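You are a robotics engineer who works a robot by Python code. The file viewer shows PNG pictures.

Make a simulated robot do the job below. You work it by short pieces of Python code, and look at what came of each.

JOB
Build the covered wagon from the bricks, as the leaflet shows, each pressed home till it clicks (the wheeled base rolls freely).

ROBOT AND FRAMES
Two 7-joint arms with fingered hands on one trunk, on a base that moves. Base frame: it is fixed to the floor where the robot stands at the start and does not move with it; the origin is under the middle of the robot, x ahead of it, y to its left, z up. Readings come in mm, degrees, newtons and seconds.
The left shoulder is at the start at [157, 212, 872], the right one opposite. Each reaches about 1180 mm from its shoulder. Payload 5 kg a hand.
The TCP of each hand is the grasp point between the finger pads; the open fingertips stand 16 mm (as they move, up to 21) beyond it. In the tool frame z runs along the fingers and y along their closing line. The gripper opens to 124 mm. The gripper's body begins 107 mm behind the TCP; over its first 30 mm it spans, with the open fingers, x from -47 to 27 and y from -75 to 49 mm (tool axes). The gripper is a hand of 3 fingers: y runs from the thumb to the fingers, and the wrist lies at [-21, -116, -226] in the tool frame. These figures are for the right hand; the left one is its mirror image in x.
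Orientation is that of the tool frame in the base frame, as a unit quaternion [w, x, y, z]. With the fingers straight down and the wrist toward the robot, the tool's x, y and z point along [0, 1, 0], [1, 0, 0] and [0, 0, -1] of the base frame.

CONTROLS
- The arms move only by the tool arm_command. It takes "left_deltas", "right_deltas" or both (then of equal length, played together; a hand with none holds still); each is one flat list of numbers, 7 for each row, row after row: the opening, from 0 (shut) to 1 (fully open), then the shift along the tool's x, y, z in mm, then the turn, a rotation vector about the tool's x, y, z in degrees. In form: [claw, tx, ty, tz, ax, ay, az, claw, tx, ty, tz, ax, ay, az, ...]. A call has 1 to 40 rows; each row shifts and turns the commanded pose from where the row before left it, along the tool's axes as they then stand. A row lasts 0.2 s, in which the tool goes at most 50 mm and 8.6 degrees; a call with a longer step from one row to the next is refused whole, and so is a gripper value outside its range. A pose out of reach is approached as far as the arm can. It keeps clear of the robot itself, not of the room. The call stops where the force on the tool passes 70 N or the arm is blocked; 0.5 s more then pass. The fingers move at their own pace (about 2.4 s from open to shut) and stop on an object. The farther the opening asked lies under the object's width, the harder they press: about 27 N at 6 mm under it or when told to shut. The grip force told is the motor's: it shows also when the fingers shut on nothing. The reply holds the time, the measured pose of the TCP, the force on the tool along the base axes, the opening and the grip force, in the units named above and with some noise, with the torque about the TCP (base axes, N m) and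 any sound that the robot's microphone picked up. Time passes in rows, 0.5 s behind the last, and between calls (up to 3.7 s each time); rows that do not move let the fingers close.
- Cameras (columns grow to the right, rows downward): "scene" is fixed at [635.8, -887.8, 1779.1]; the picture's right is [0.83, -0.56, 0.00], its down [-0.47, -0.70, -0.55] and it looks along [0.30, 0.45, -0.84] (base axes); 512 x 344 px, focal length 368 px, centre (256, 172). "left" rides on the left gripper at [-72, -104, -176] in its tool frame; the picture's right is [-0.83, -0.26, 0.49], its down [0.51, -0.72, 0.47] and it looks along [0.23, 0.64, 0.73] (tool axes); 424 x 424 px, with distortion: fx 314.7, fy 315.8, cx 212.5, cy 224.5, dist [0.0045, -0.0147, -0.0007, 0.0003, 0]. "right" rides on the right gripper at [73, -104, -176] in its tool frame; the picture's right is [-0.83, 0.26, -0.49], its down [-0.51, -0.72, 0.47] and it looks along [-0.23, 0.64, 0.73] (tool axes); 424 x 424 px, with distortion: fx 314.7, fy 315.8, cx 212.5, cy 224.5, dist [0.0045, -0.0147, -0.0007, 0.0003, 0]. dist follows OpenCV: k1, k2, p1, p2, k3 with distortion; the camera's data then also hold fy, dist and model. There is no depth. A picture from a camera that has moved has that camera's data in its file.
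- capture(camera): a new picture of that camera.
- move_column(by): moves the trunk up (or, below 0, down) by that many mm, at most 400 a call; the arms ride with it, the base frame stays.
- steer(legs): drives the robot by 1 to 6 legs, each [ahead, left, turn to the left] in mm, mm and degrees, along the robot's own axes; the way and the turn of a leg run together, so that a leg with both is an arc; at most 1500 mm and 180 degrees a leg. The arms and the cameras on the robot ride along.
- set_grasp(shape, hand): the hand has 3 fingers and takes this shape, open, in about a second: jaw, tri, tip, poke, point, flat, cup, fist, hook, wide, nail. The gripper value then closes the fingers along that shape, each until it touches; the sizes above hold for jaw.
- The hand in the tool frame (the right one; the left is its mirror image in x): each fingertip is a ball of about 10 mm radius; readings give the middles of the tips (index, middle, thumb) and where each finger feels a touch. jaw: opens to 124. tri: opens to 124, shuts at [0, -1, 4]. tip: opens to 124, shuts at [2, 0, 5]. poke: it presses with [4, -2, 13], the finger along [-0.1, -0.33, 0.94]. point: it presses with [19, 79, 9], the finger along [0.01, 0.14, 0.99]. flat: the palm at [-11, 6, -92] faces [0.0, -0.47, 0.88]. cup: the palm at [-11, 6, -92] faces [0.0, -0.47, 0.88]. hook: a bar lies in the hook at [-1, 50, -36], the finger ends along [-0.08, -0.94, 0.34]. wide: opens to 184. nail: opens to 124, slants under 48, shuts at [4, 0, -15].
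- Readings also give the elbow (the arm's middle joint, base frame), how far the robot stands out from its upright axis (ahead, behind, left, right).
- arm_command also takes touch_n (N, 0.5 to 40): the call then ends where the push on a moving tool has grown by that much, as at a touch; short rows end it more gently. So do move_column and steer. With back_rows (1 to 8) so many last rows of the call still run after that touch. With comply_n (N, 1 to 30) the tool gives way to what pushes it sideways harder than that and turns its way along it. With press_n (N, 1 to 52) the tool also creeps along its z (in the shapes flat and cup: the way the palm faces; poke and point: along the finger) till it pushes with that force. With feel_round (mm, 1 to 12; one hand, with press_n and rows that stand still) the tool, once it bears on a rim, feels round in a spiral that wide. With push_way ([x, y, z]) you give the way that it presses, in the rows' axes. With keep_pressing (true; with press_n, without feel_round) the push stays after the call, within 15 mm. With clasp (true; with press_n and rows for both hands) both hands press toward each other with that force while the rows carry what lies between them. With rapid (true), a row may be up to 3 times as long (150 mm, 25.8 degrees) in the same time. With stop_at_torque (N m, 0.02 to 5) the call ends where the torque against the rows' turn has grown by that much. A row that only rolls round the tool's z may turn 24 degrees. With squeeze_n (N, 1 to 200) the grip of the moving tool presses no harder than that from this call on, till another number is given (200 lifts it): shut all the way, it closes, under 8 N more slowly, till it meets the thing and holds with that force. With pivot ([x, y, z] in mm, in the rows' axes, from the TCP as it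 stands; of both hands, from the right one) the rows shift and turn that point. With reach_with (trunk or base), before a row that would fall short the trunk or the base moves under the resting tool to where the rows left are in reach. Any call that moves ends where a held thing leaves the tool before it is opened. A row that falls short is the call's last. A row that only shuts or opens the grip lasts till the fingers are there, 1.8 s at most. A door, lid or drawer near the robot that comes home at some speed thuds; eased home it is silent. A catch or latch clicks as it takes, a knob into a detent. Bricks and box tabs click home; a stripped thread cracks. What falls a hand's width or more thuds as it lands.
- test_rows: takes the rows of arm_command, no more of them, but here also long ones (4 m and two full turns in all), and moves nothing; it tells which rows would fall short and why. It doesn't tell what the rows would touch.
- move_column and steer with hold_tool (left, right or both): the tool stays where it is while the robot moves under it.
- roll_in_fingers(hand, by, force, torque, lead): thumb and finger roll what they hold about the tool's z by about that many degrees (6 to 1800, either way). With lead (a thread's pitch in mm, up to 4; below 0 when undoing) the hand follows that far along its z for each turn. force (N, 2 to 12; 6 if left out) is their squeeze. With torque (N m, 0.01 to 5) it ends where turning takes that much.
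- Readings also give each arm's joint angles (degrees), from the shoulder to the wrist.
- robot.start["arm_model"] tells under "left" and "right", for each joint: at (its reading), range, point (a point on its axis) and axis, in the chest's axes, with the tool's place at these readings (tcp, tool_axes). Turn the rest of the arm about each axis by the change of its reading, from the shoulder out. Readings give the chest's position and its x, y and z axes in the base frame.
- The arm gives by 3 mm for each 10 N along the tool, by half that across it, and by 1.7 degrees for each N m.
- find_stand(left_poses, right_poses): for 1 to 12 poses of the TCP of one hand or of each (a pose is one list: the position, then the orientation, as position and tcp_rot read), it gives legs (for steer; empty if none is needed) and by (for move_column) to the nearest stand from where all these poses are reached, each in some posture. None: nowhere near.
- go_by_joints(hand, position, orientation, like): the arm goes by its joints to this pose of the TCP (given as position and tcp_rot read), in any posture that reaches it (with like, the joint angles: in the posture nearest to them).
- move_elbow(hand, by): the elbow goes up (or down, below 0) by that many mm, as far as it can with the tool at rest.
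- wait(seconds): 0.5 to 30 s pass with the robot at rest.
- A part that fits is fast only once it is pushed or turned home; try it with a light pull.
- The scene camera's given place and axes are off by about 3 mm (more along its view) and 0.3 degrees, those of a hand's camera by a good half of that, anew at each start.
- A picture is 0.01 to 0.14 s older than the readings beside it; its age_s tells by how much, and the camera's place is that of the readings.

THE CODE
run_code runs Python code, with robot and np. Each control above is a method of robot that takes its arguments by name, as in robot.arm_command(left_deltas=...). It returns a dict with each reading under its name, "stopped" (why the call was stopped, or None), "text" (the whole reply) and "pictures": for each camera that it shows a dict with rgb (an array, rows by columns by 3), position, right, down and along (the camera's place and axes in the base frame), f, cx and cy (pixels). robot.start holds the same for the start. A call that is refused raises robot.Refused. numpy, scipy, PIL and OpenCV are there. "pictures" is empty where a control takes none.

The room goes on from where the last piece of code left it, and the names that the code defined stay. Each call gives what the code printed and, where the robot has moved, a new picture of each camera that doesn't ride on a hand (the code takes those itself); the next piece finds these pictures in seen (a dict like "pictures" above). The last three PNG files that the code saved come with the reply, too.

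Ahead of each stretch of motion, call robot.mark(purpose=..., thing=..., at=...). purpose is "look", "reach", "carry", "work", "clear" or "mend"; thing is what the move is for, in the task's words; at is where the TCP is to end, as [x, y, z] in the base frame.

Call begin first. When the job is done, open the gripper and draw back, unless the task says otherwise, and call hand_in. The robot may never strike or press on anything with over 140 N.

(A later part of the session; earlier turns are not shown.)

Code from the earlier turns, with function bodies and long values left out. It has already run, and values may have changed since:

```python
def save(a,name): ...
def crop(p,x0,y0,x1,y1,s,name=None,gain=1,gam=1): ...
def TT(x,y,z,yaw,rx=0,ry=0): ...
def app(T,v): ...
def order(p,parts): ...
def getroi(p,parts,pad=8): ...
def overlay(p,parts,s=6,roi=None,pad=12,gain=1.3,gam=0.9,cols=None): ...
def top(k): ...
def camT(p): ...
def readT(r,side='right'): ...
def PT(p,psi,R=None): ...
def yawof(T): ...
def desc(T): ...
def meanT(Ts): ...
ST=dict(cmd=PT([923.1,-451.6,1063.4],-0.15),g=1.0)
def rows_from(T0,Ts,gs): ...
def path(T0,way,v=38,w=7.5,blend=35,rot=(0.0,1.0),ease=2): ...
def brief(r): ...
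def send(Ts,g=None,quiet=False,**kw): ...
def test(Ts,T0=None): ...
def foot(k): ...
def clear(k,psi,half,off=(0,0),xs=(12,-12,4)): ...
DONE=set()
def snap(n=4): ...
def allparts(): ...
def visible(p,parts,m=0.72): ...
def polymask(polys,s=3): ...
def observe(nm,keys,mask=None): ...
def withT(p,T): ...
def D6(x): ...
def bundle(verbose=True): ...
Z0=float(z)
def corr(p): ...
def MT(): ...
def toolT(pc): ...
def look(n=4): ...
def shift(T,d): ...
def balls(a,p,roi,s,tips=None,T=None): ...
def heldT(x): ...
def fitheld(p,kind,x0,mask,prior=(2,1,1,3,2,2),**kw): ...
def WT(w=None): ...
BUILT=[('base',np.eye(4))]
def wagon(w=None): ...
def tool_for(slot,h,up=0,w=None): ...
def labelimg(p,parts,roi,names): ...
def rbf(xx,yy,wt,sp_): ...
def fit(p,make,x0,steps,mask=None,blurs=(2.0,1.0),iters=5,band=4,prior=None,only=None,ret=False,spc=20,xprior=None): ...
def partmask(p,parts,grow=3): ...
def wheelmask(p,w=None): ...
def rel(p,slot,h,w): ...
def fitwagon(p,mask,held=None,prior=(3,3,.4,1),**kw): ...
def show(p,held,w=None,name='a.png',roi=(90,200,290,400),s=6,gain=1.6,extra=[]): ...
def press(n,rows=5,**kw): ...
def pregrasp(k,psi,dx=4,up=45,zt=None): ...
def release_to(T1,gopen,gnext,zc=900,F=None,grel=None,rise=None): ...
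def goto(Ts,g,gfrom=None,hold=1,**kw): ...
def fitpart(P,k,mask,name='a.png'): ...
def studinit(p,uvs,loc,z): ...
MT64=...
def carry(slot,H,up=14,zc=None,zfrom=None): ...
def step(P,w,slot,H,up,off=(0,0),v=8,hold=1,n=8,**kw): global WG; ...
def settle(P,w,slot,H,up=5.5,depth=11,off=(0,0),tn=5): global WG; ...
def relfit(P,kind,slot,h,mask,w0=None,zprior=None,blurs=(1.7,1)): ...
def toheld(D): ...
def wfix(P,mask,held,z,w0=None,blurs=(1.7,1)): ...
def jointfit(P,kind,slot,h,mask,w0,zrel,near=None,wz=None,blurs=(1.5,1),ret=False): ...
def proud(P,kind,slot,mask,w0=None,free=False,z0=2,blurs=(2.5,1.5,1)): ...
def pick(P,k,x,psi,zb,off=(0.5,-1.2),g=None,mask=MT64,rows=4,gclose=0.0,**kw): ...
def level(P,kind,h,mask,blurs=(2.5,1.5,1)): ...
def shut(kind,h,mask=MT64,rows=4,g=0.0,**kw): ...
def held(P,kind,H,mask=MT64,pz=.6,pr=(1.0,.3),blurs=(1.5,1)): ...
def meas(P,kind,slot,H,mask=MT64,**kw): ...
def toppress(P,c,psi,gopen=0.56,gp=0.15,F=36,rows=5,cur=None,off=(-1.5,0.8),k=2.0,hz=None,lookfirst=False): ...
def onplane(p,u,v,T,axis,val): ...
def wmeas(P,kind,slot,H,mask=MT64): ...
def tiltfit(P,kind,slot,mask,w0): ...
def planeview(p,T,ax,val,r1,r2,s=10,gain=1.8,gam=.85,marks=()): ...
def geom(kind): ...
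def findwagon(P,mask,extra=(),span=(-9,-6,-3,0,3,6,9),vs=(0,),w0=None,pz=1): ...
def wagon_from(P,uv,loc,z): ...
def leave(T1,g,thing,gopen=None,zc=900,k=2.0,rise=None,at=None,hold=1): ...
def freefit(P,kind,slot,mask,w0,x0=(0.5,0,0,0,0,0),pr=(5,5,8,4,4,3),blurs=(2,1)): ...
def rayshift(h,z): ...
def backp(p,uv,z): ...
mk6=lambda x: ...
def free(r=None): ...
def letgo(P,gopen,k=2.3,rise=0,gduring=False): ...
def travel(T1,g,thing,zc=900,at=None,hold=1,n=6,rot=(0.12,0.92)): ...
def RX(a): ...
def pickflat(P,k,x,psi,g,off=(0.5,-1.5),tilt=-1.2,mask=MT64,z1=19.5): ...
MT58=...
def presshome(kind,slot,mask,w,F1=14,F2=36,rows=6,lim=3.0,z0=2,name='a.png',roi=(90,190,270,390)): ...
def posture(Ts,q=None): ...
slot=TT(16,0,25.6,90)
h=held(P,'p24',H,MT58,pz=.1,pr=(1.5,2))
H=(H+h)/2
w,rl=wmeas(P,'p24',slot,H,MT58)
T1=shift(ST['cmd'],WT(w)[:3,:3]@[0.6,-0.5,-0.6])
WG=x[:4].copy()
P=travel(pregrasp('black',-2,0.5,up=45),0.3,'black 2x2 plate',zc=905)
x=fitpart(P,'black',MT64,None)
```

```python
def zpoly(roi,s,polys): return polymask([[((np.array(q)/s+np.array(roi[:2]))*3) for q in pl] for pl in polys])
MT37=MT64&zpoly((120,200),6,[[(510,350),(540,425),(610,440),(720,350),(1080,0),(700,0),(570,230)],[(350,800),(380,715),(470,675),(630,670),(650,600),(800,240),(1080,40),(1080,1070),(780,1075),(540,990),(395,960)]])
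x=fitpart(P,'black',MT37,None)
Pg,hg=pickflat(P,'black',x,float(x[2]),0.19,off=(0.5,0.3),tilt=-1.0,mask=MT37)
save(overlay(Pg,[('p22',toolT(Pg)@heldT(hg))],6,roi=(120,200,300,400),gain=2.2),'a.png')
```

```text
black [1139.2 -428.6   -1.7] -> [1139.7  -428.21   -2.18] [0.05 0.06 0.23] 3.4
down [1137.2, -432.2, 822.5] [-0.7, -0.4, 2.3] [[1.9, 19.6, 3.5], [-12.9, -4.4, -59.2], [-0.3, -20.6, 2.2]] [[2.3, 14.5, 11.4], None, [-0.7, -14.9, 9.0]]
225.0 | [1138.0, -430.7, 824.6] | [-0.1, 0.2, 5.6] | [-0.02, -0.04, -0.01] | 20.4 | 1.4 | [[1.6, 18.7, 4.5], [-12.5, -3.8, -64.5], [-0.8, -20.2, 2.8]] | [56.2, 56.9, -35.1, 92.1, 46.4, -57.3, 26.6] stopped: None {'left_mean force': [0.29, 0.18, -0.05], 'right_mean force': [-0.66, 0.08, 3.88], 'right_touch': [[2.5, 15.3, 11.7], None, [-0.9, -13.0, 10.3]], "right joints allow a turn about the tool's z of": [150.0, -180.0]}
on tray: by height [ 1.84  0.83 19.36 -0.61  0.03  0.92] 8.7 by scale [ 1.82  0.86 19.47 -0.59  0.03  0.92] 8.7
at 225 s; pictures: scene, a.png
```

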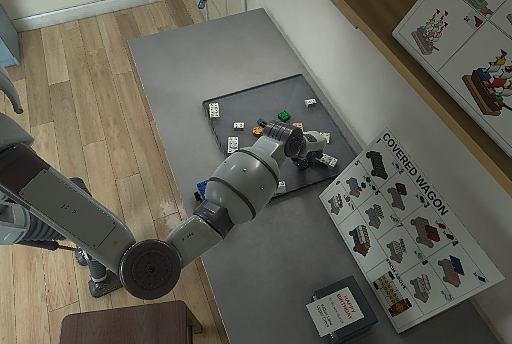

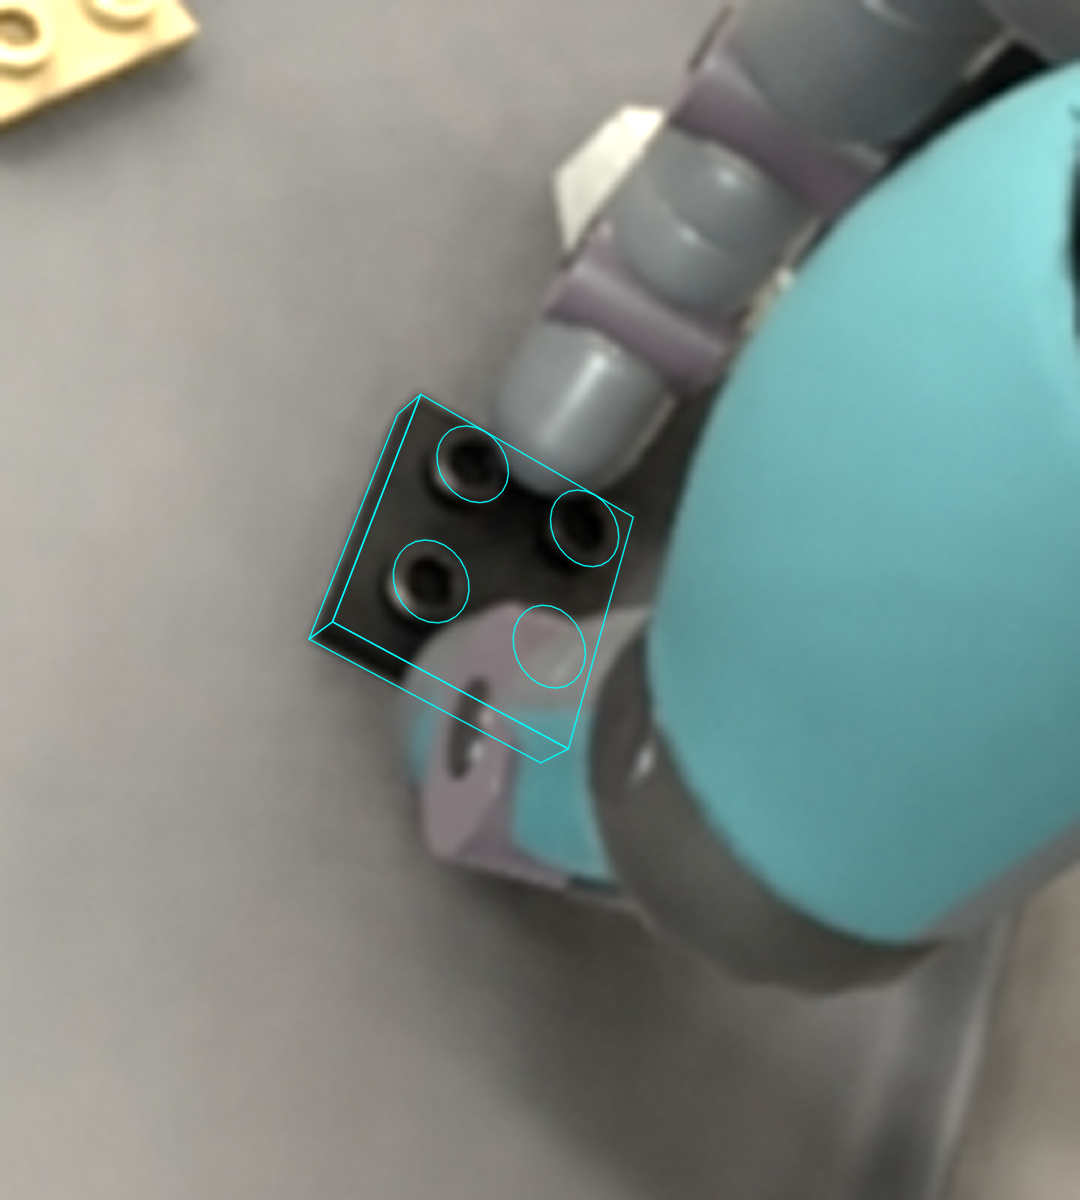

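```python
ST['g']=0.0; r=press(6,6,squeeze_n=200)
P=look(8)
save(crop(P,120,200,300,400,6,gain=2.2),'a.png'); print(desc(toolT(P)),desc(P['read']))
```

```text
226.5 | [1137.9, -430.7, 825.1] | [-1.0, 0.0, 6.0] | [0.0, -0.03, -0.03] | 19.4 | 5.2 | [[4.1, 15.4, 4.4], [-11.5, -4.4, -61.3], [-0.1, -19.5, 2.7]] | [56.0, 57.0, -35.0, 92.2, 46.2, -57.1, 26.7] stopped: None {'left_mean force': [0.15, 0.16, 0.04], 'right_mean force': [-0.95, -0.39, 5.73], 'right_touch': [[3.3, 16.3, 11.7], None, [-1.5, -13.0, 9.0]], "right joints allow a turn about the tool's z of": [150.0, -180.0]}
[1136.99 -431.99  823.76   -2.06   -1.14   -0.07] [1137.9  -430.7   825.1    -2.11   -1.21    0.1 ]
at 227 s; pictures: scene, a.png
```

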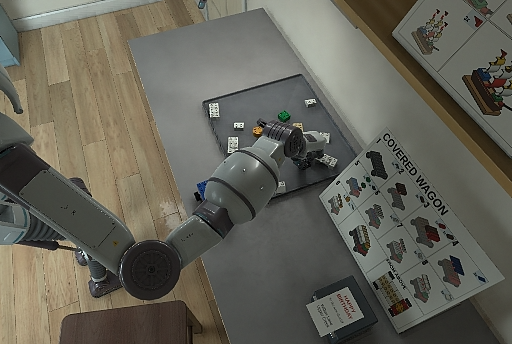

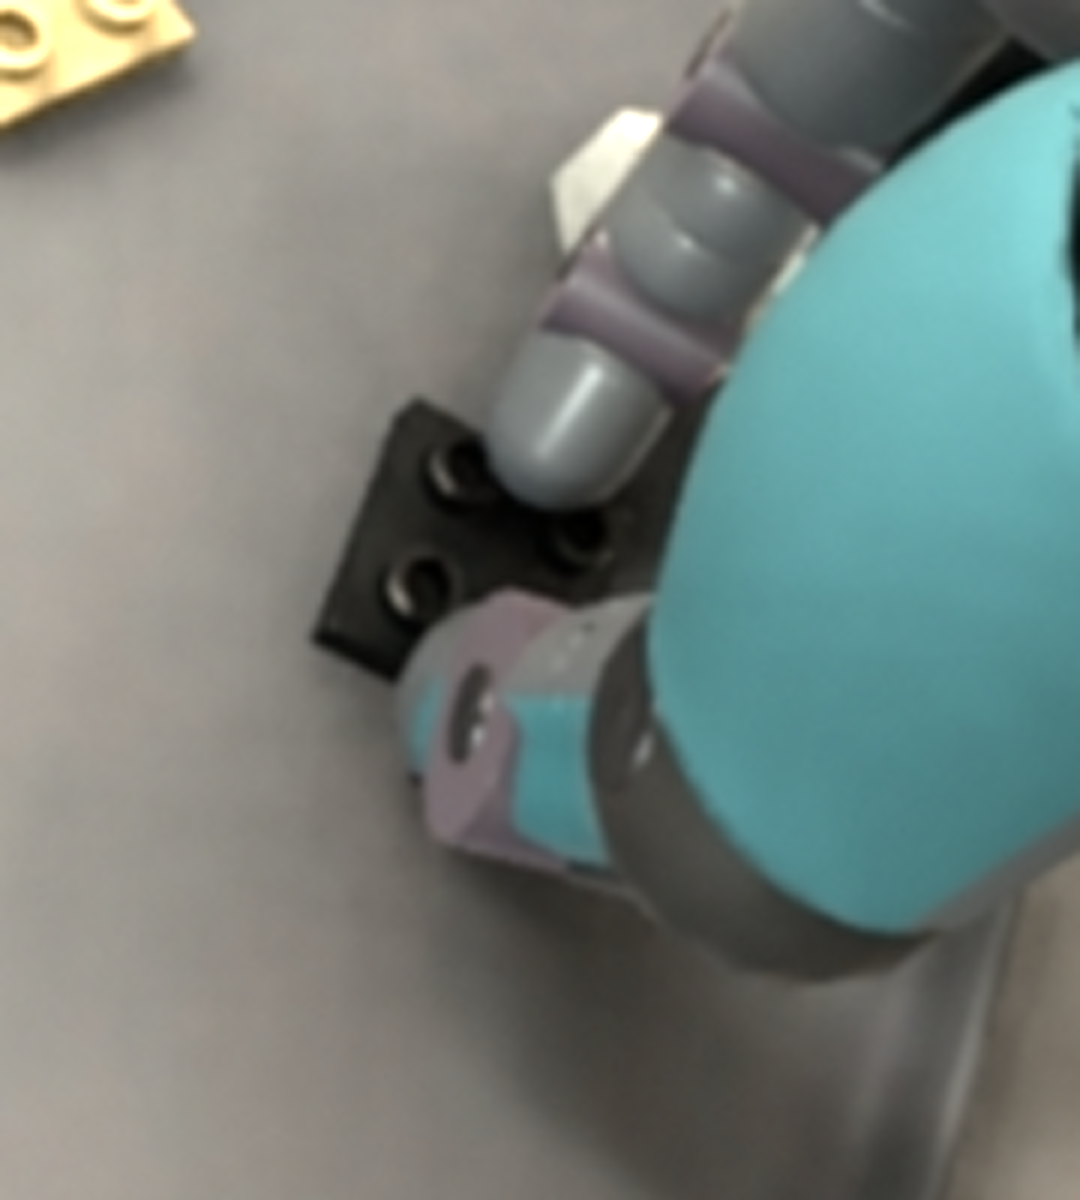

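```python
robot.mark(purpose="mend",thing=ST['thing'],at=[1138,-430,821])
r=robot.arm_command(right_deltas=[0.24,0,0,0,0,0,0]+[0.24,0.6,0,0,0,0,0]); brief(r); ST['g']=0.24
r=press(5,6)
P=look(6); print(desc(toolT(P)),desc(P['read']))
MT20=MT37&zpoly((120,200),6,[[(480,420),(500,500),(570,520),(650,460),(720,400),(700,200),(540,300)],[(385,700),(430,620),(510,580),(660,585),(700,900),(420,860)]])
hg=level(P,'p22',hg-[0,0,1.5,0,0,0],MT20)
save(overlay(P,[('p22',toolT(P)@heldT(hg))],6,roi=(120,200,300,400),gain=2.2),'a.png')
```

```text
229.2 | [1137.3, -429.6, 822.4] | [-1.7, -0.8, 6.5] | [0.05, 0.21, -0.03] | 30.9 | 0.0 | [[2.1, 24.8, 4.7], [-12.6, -4.0, -56.6], [0.3, -25.9, 3.8]] | [55.9, 56.9, -35.0, 92.2, 46.2, -57.1, 26.7] stopped: None {"right joints allow a turn about the tool's z of": [150.0, -180.0]}
230.6 | [1137.5, -429.9, 822.3] | [-1.7, -0.3, 7.4] | [0.05, 0.22, -0.01] | 31.2 | 0.1 | [[2.1, 24.8, 4.7], [-12.6, -4.0, -56.6], [0.3, -25.9, 3.8]] | [56.0, 56.9, -35.0, 92.1, 46.3, -57.2, 26.6] stopped: None {'left_mean force': [-0.15, -0.14, -0.11], 'right_mean force': [-0.79, 0.14, 5.39], "right joints allow a turn about the tool's z of": [150.0, -180.0]}
[1137.46 -431.1   822.11   -2.05   -0.96    0.01] [1137.5  -429.9   822.3    -2.11   -0.97    0.02]
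on tray: by height [ 2.35  1.63 17.98  1.49  0.02  0.95] 3.3 by scale [ 2.68  1.2  17.09  1.58  0.02  0.95] 3.4
at 231 s; pictures: scene, a.png
```

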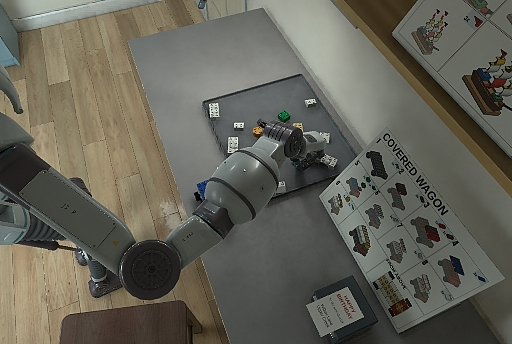

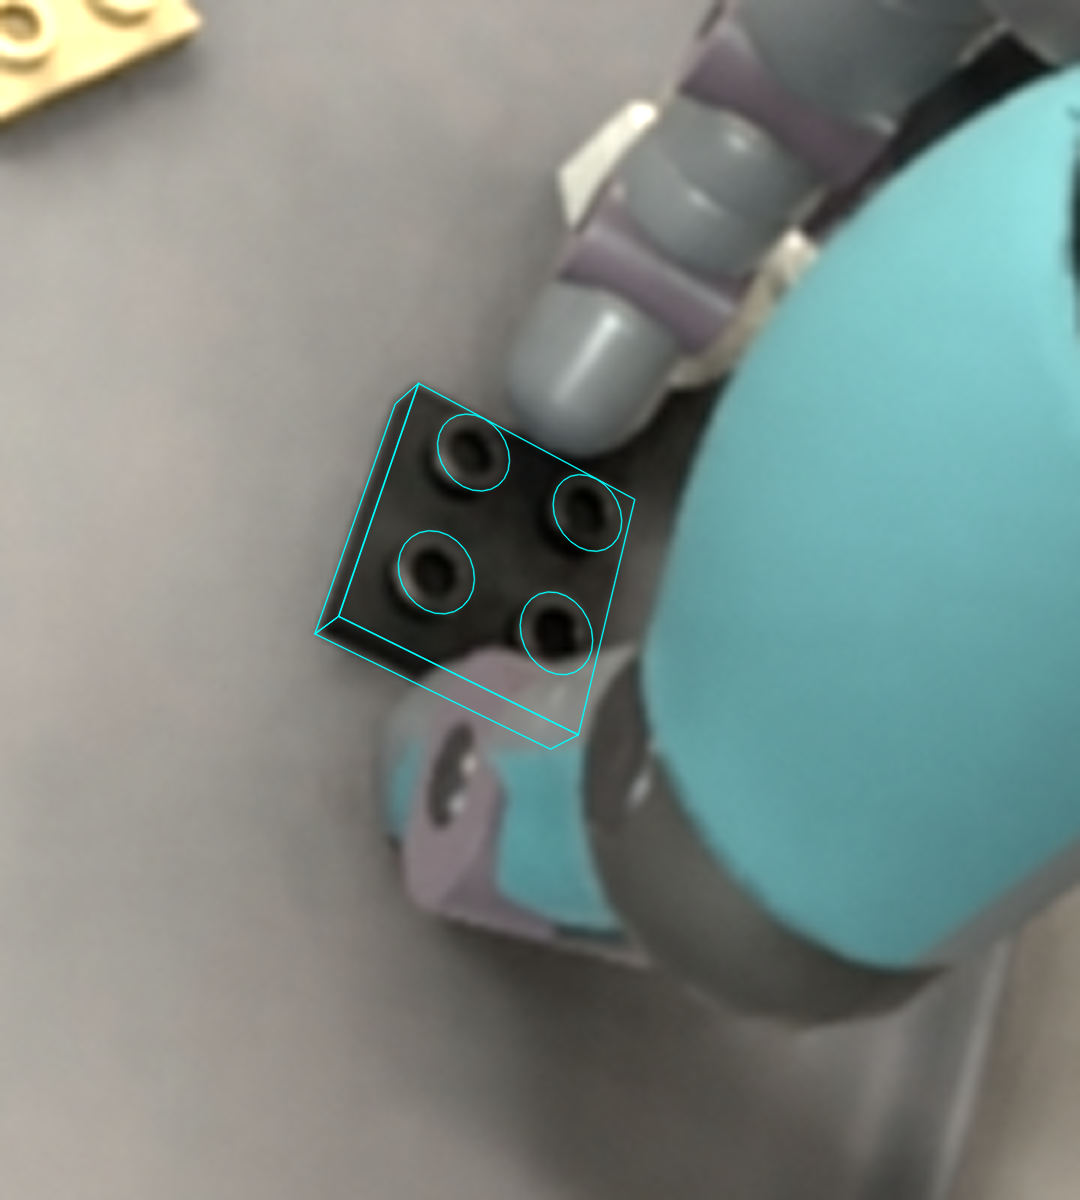

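```python
ST['g']=0.0; r=press(6,6,squeeze_n=200)
P=look(8); print(desc(toolT(P)),desc(P['read']))
save(crop(P,120,200,300,400,6,gain=2.2),'a.png')
```

```text
232.7 | [1138.9, -431.2, 823.3] | [0.9, -0.5, 5.2] | [0.0, 0.02, -0.06] | 4.3 | 14.1 | [[4.1, 13.2, 6.4], [-11.5, -3.1, -64.2], [1.0, -14.2, 3.6]] | [55.9, 57.0, -34.9, 92.3, 46.0, -56.9, 26.9] stopped: None {'left_mean force': [0.02, 0.08, 0.29], 'right_mean force': [0.66, -0.59, 6.38], 'right_touch': [[-2.5, 15.7, 14.4], None, [-3.8, -14.3, 11.1]], "right joints allow a turn about the tool's z of": [150.0, -180.0]}
[1138.3  -430.63  822.9    -2.17   -1.39   -0.04] [1138.9  -431.2   823.3    -2.11   -1.38    0.11]
at 233 s; pictures: scene, a.png
```

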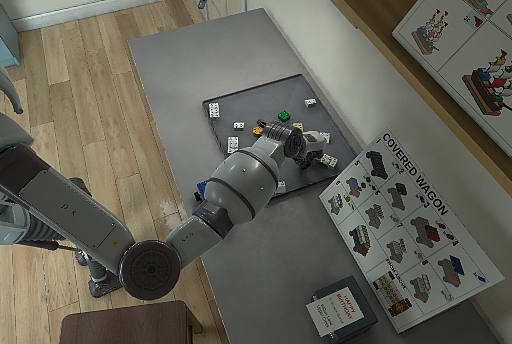

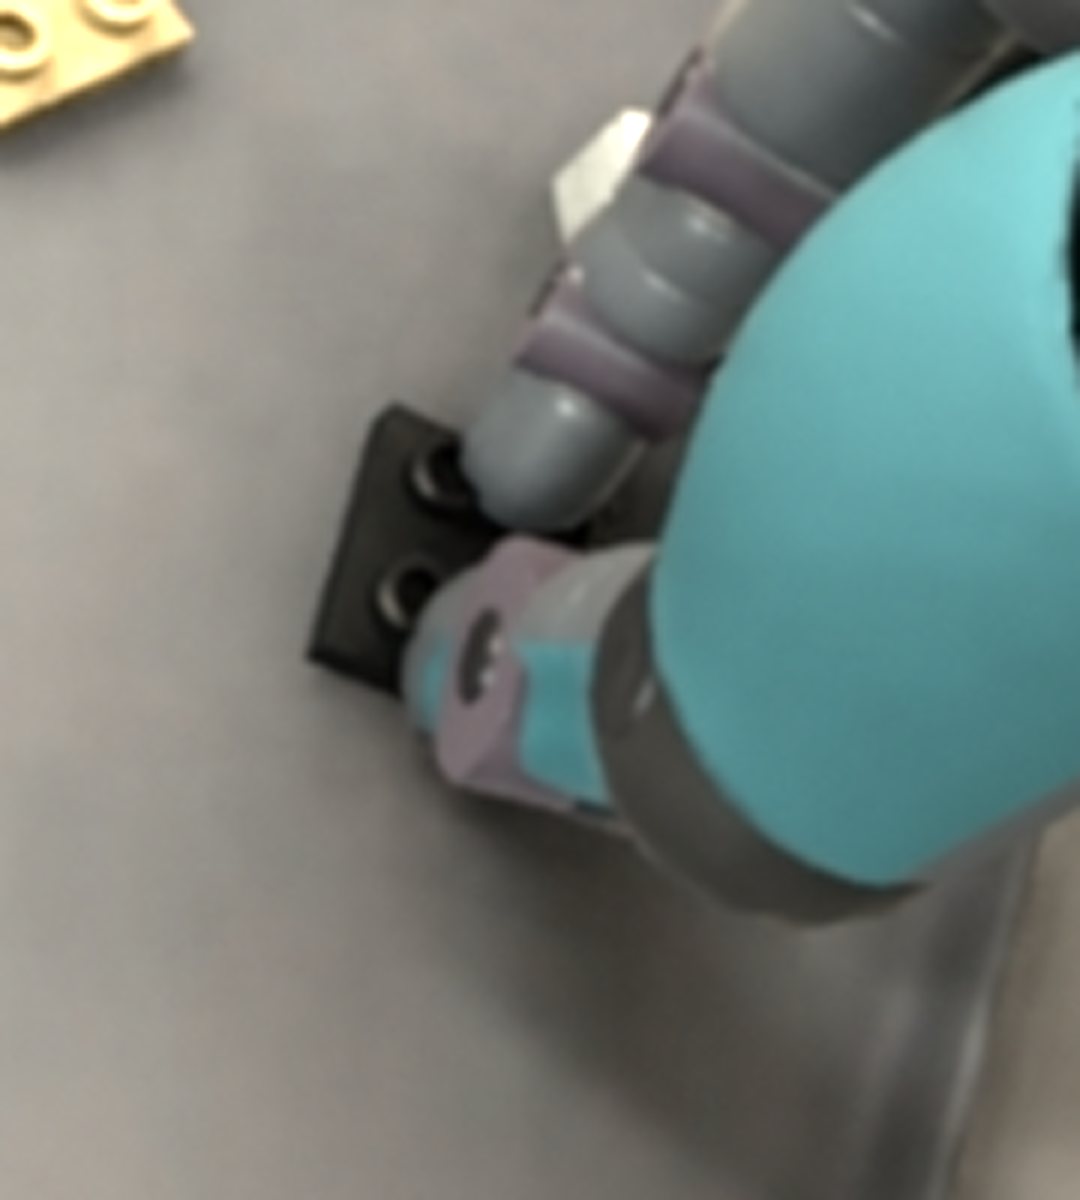

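```python
MT05=MT20&zpoly((120,200),6,[[(450,450),(470,510),(520,540),(600,520),(700,400),(700,50),(620,150),(510,350)],[(392,680),(415,600),(505,522),(660,525),(700,900),(420,860)]])
h1=level(P,'p22',hg+[1,-2,1.2,3,0,0],MT05)
robot.mark(purpose="carry",thing=ST['thing'],at=[819,-443,870])
cur=meanT([toolT(P),P['read']]); ST['cmd']=shift(cur,[0,0,-1.5])
r=send([shift(cur,[0,0,z]) for z in (0,2,6,12,20,26,26)],squeeze_n=10)
P=look(10)
h3=held(P,'p22',h1,MT05,pz=.3,pr=(2,2.5))
save(overlay(P,[('p22',toolT(P)@heldT(h3))],9,roi=(150,240,260,350),gain=2.2),'a.png')
```

```text
on tray: by height [ 3.18 -0.67 18.83  4.87  0.16  1.38] 3.8 by scale [ 2.8   0.25 20.45  5.17  0.17  1.38] 3.7
234.3 | [1138.1, -431.8, 848.3] | [0.6, 0.0, 0.6] | [0.0, -0.02, -0.01] | 2.4 | 4.2 | [[4.2, 12.4, 5.9], [-11.3, -4.0, -68.9], [-0.4, -14.8, 3.4]] | [57.1, 57.7, -34.2, 93.7, 47.2, -59.2, 26.7] stopped: None {'right_touch': [[-3.7, 14.0, 16.6], None, [-5.6, -16.4, 13.1]], "right joints allow a turn about the tool's z of": [90.0, -180.0]}
held [ 2.19 -3.64 19.64  6.71 -0.65  2.55] 7.1
at 234 s; pictures: scene, a.png
```

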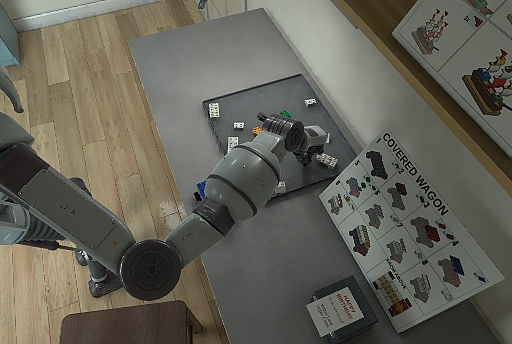

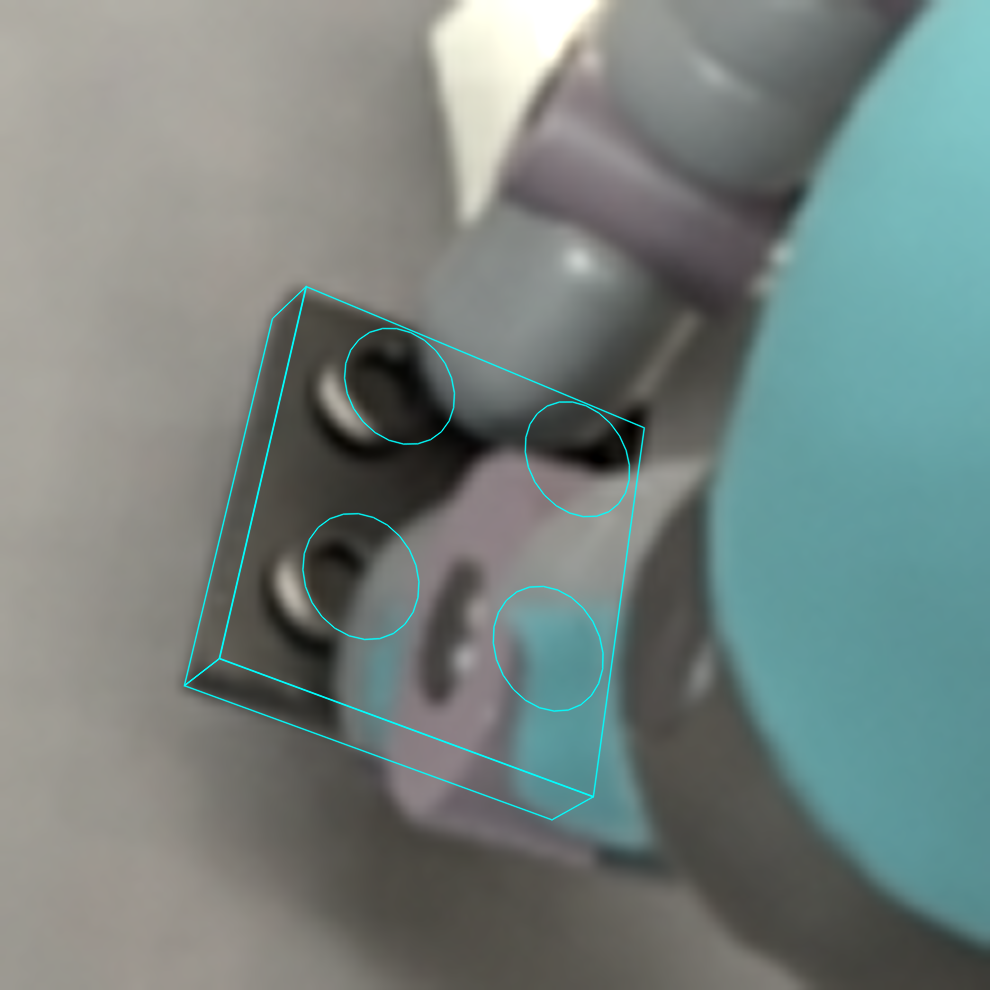

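```python
P=look(16)
MT05b=MT05&zpoly((150,240),9,[[(410,290),(425,390),(480,450),(600,450),(700,300),(600,150),(500,190)],[(325,690),(345,570),(470,435),(720,440),(720,900),(380,830)]])
ims=[]
for st in [(0,0),(-12,0),(12,0),(0,8)]:
    h0=h3.copy(); h0[4]=st[0]; h0[5]=st[1]; h0[2]=20; h0[1]=-1.5
    hh,inf=fitheld(P,'p22',h0,MT05b,prior=(4,2,1.5,5,15,10),blurs=(2,1.4,1),iters=8); print(st,hh.round(2),inf['sd'],inf['rms'])
    ims.append(overlay(P,[('p22',toolT(P)@heldT(hh))],8,roi=(160,260,240,340),gain=2.4))
save(np.vstack([np.hstack(ims[:2]),np.hstack(ims[2:])]),'a.png')
save(crop(P,160,260,240,340,12,gain=2.6,gam=.8),'b.png')
```

```text
(0, 0) [ 1.65 -2.26 21.69  7.73 -0.35  0.42] [0.18 0.36 0.53 0.49 1.07 0.8 ] 7.0
(-12, 0) [  0.92  -1.19  21.85   7.36 -10.88  -2.09] [0.18 0.31 0.44 0.41 0.83 0.56] 6.6
(12, 0) [ 2.37 -3.57 20.72  4.9   3.69  7.37] [0.42 0.65 1.04 0.91 2.34 1.61] 8.2
(0, 8) [ 1.89 -2.73 21.04  7.13 -0.47  2.21] [0.2  0.45 0.82 0.54 0.97 0.73] 6.9
at 234 s; pictures: a.png, b.png
```

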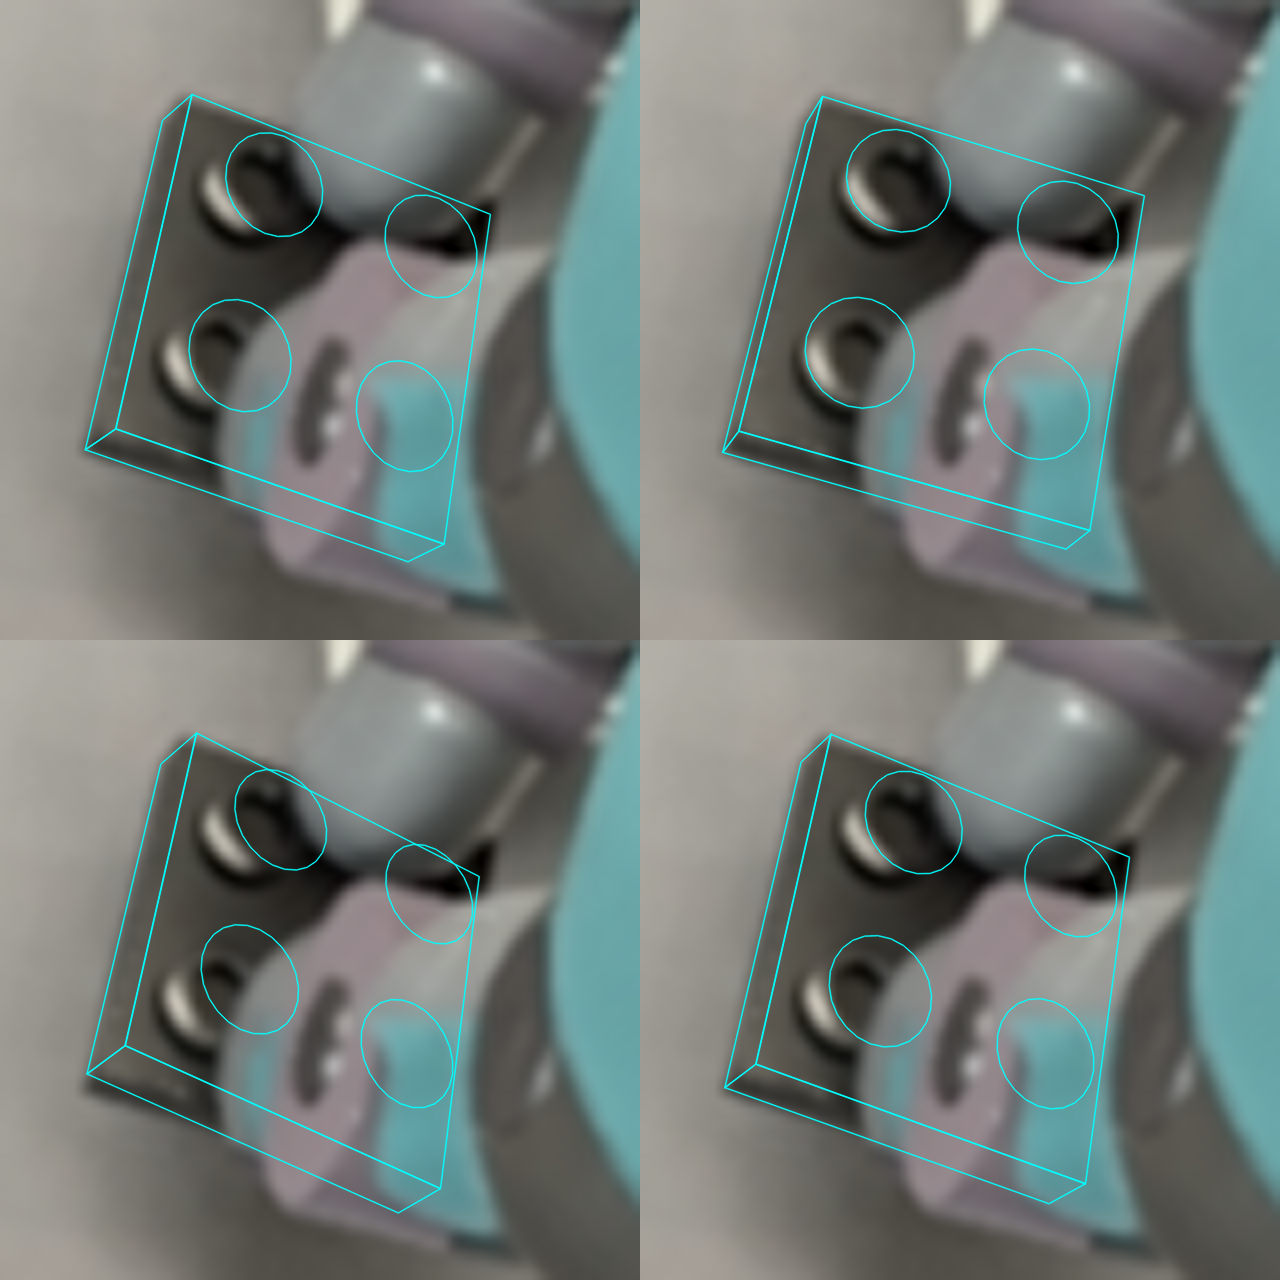

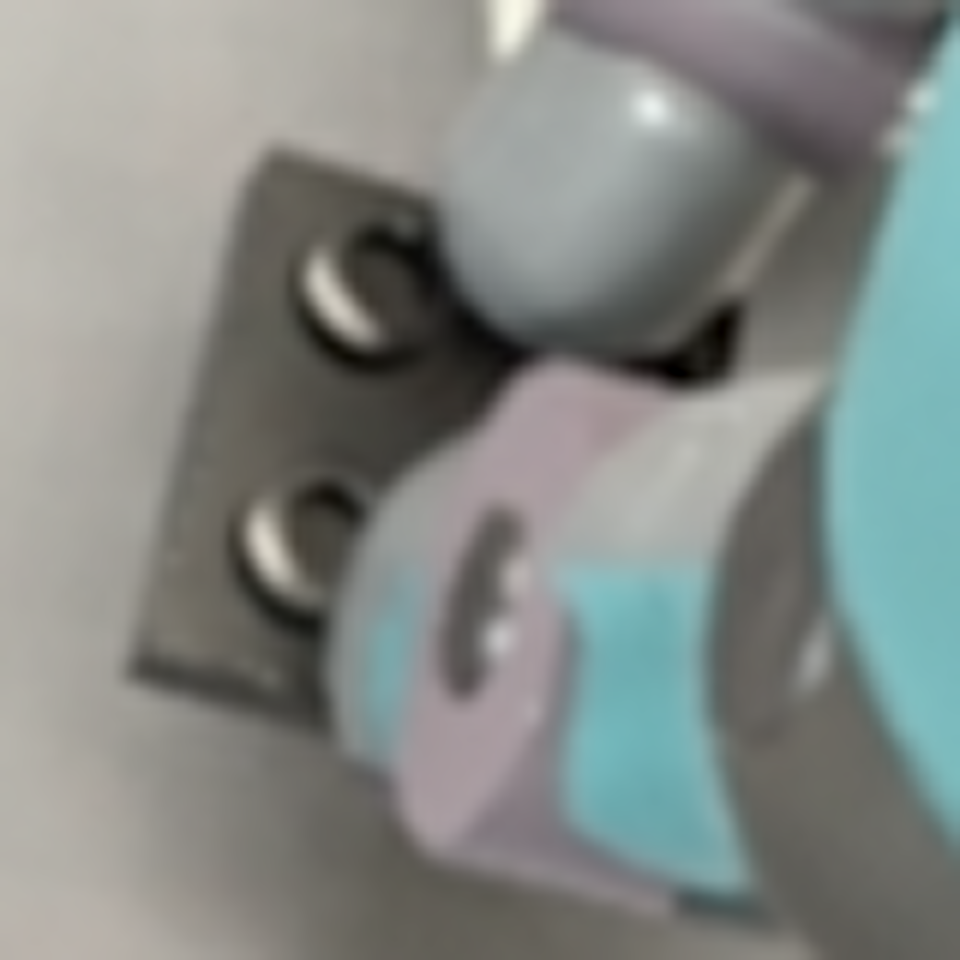

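```python
res=[]
for r0 in (-9,-13,-17):
    hh,inf=fitheld(P,'p22',[0.92,-1.19,21.85,7.36,r0,-2.1],MT05b,prior=(4,.5,1.5,5,15,6),blurs=(1.4,1,1),iters=8); print(hh.round(2),inf['sd'],inf['rms']); res.append((inf['rms'],hh))
H=np.mean([q[1] for q in res],0); print(H.round(2))
slot=TT(48,0,25.6,90)
P=carry(TT(2,0,0,0)@slot,H,up=15)
assert ST['r']['stopped'] is None
h=held(P,'p22',H,MT05b,pz=.2,pr=(2,2))
w,rl=wmeas(P,'p22',slot,H,MT05b)
save(overlay(P,wagon(w)[-1:]+wagon(w)[4:5]+[('p22',toolT(P)@heldT(H))],7,roi=(110,220,270,380),gain=1.9),'a.png')
```

```text
[  0.75  -0.76  22.63   7.76 -10.38  -2.66] [0.14 0.21 0.34 0.4  0.82 0.61] 6.6
[ 0.85 -0.83 22.61  7.67 -9.87 -2.7 ] [0.18 0.27 0.36 0.39 0.9  0.54] 6.7
[  0.73  -0.81  22.52   7.52 -10.69  -2.71] [0.13 0.22 0.4  0.43 0.92 0.54] 6.7
[  0.77  -0.8   22.59   7.65 -10.31  -2.69]
237.5 | [819.4, -450.0, 890.5] | [0.7, -0.4, 1.1] | [0.0, 0.02, 0.01] | 4.0 | 9.6 | [[2.8, 11.1, 5.7], [-12.0, -2.9, -70.4], [-1.2, -15.2, 4.4]] | [40.2, 109.2, -52.5, 132.0, 37.5, -29.5, 87.4] stopped: None {'right_touch': [[-3.8, 12.9, 15.0], None, [-7.7, -18.3, 15.7]], "right joints allow a turn about the tool's z of": [120.0, -360.0]}
aim [ 819.36 -450.01  888.31  -16.49    4.01    9.87] is [ 819.16 -450.87  890.24  -16.23    4.3     9.72]
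held [ 0.25 -2.43 22.57  6.11 -8.26 -1.27] 10.0
wagon [ 825.01 -399.55  825.74  -99.13] 8.0 rel [-1.25  0.48 16.89 -0.31 -0.12  0.21]
at 238 s; pictures: scene, a.png
```

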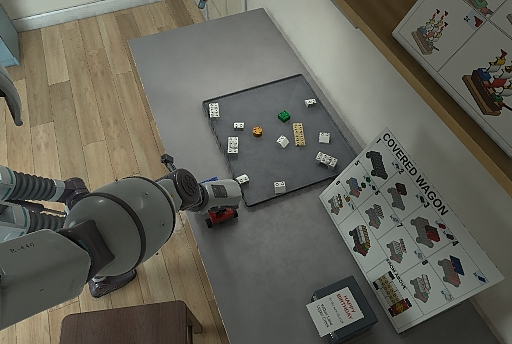

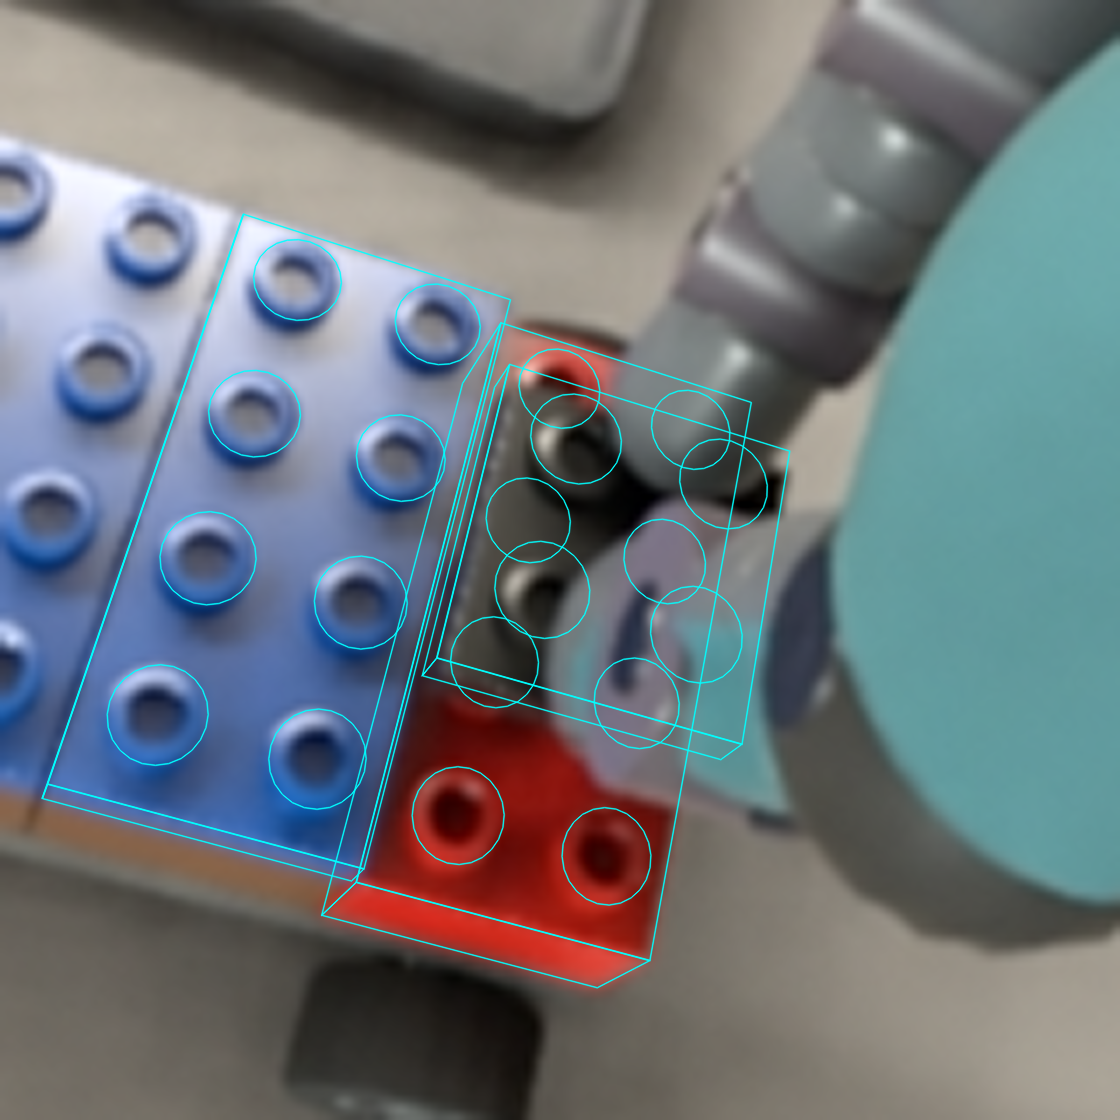

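```python
def both(P,kind,h0,w0,mask,pr=(3,.6,1.2,3,5,4),blurs=(1.5,1,1),wp=(2,2,1,1)):
    Tt=toolT(P); mk=lambda x: wagon(x[:4])+[(kind,Tt@heldT(x[4:]))]
    x,inf=fit(P,mk,list(w0)+list(h0),[.25,.25,.25,.3,.25,.25,.25,.6,1,.8],mask=mask&wheelmask(P,w0),blurs=blurs,iters=7,prior=list(wp)+list(pr))
    print('wagon',x[:4].round(2),'held',x[4:].round(2),inf['sd'][4:],inf['rms'],'rel',rel(P,slot,x[4:],x[:4])); return x[4:],x[:4]
P=look(16)
MT05c=MT05b&zpoly((110,220),7,[[(600,380),(610,460),(670,500),(760,480),(860,380),(720,200),(660,290)],[(540,690),(555,590),(660,490),(840,500),(840,900),(600,800)]])
hs=[]
for r0 in (-5,-11):
    h,w=both(P,'p22',[0.5,-2.7,22.0,6.5,r0,-1],w,MT05c); hs.append(h)
save(np.hstack([overlay(P,[('p22',toolT(P)@heldT(q))],9,roi=(160,255,235,335),gain=2.4) for q in hs]),'a.png')
save(crop(P,160,255,240,340,12,gain=2.6,gam=.8),'b.png')
```

```text
wagon [ 825.   -399.55  825.82  -99.12] held [ 0.3  -2.55 22.54  7.44 -6.62 -0.14] [0.3  0.36 0.74 0.79 1.39 1.11] 8.1 rel [-1.   -1.31 16.92 -2.9   3.57  0.12]
wagon [ 825.   -399.55  825.77  -99.12] held [ 0.08 -2.4  22.11  8.05 -8.85  0.06] [0.3  0.42 0.64 0.73 1.55 1.21] 8.1 rel [-0.69 -1.16 17.33 -2.98  1.35  0.81]
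at 238 s; pictures: a.png, b.png
```

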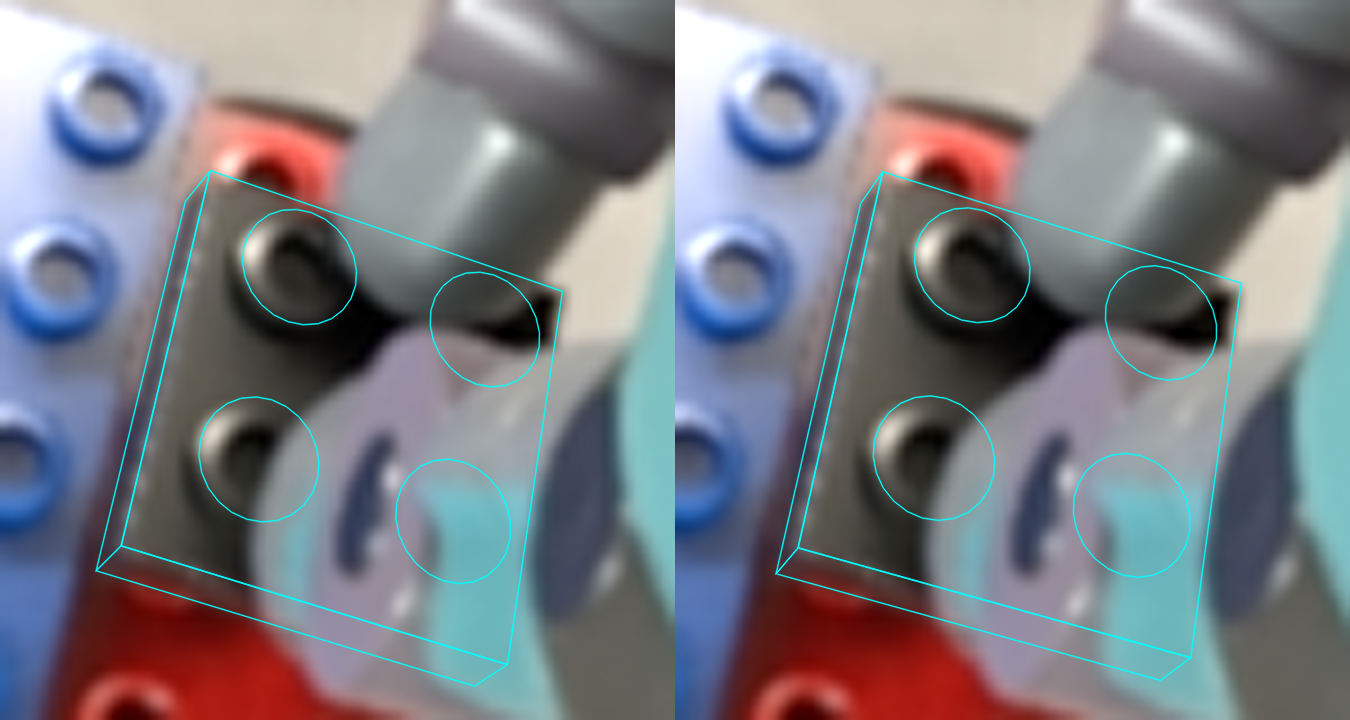

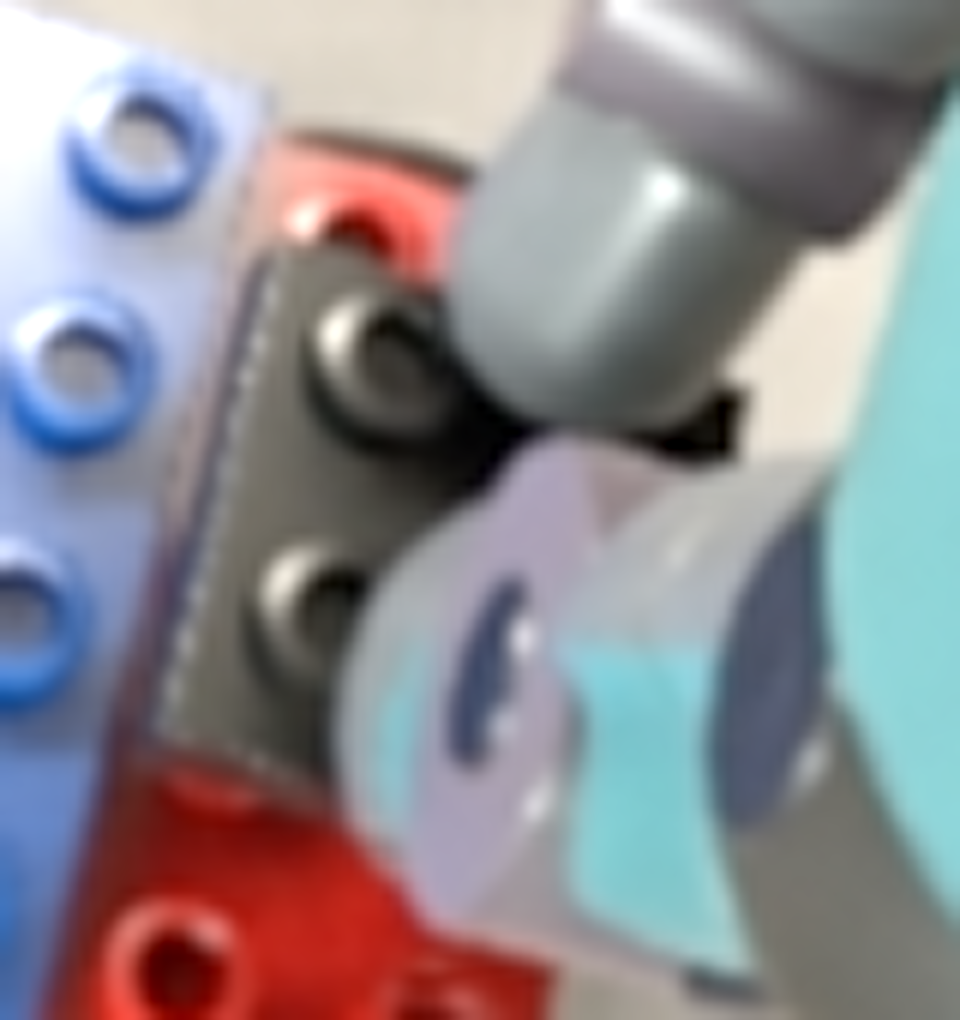

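```python
H=np.array([0.2,-2.5,22.2,7.2,-8.0,-0.5])
P=step(P,w,slot,H,6.5,off=(1.3,0),v=5)
w,rl=wmeas(P,'p22',slot,H,MT05c)
h,w2=both(P,'p22',H,w,MT05c,pr=(2,.6,.7,2,3,3))
save(overlay(P,wagon(w)[-1:]+wagon(w)[4:5]+[('p22',toolT(P)@heldT(H))],7,roi=(110,220,270,380),gain=1.9),'a.png')
```

```text
238.7 | [818.2, -451.0, 877.4] | [0.3, -0.9, 0.1] | [0.03, -0.02, 0.0] | 4.0 | 10.1 | [[2.8, 11.1, 5.7], [-12.0, -2.9, -70.4], [-1.2, -15.2, 4.4]] | [43.3, 107.5, -56.9, 133.0, 28.5, -32.3, 92.3] stopped: None {'right_touch': [[-3.5, 12.2, 15.3], None, [-8.2, -17.6, 15.2]], "right joints allow a turn about the tool's z of": [110.0, -360.0]}
wagon [ 825.07 -398.7   825.3   -99.13] 8.5 rel [ 1.39 -1.2   5.01  0.01  0.06 -0.06]
wagon [ 825.13 -398.7   825.23  -99.14] held [-0.18 -2.56 22.47  6.68 -9.18  0.54] [0.34 0.32 0.56 0.93 1.45 1.2 ] 8.4 rel [ 1.73 -1.36  4.76 -1.11 -1.12 -0.48]
at 239 s; pictures: scene, a.png
```

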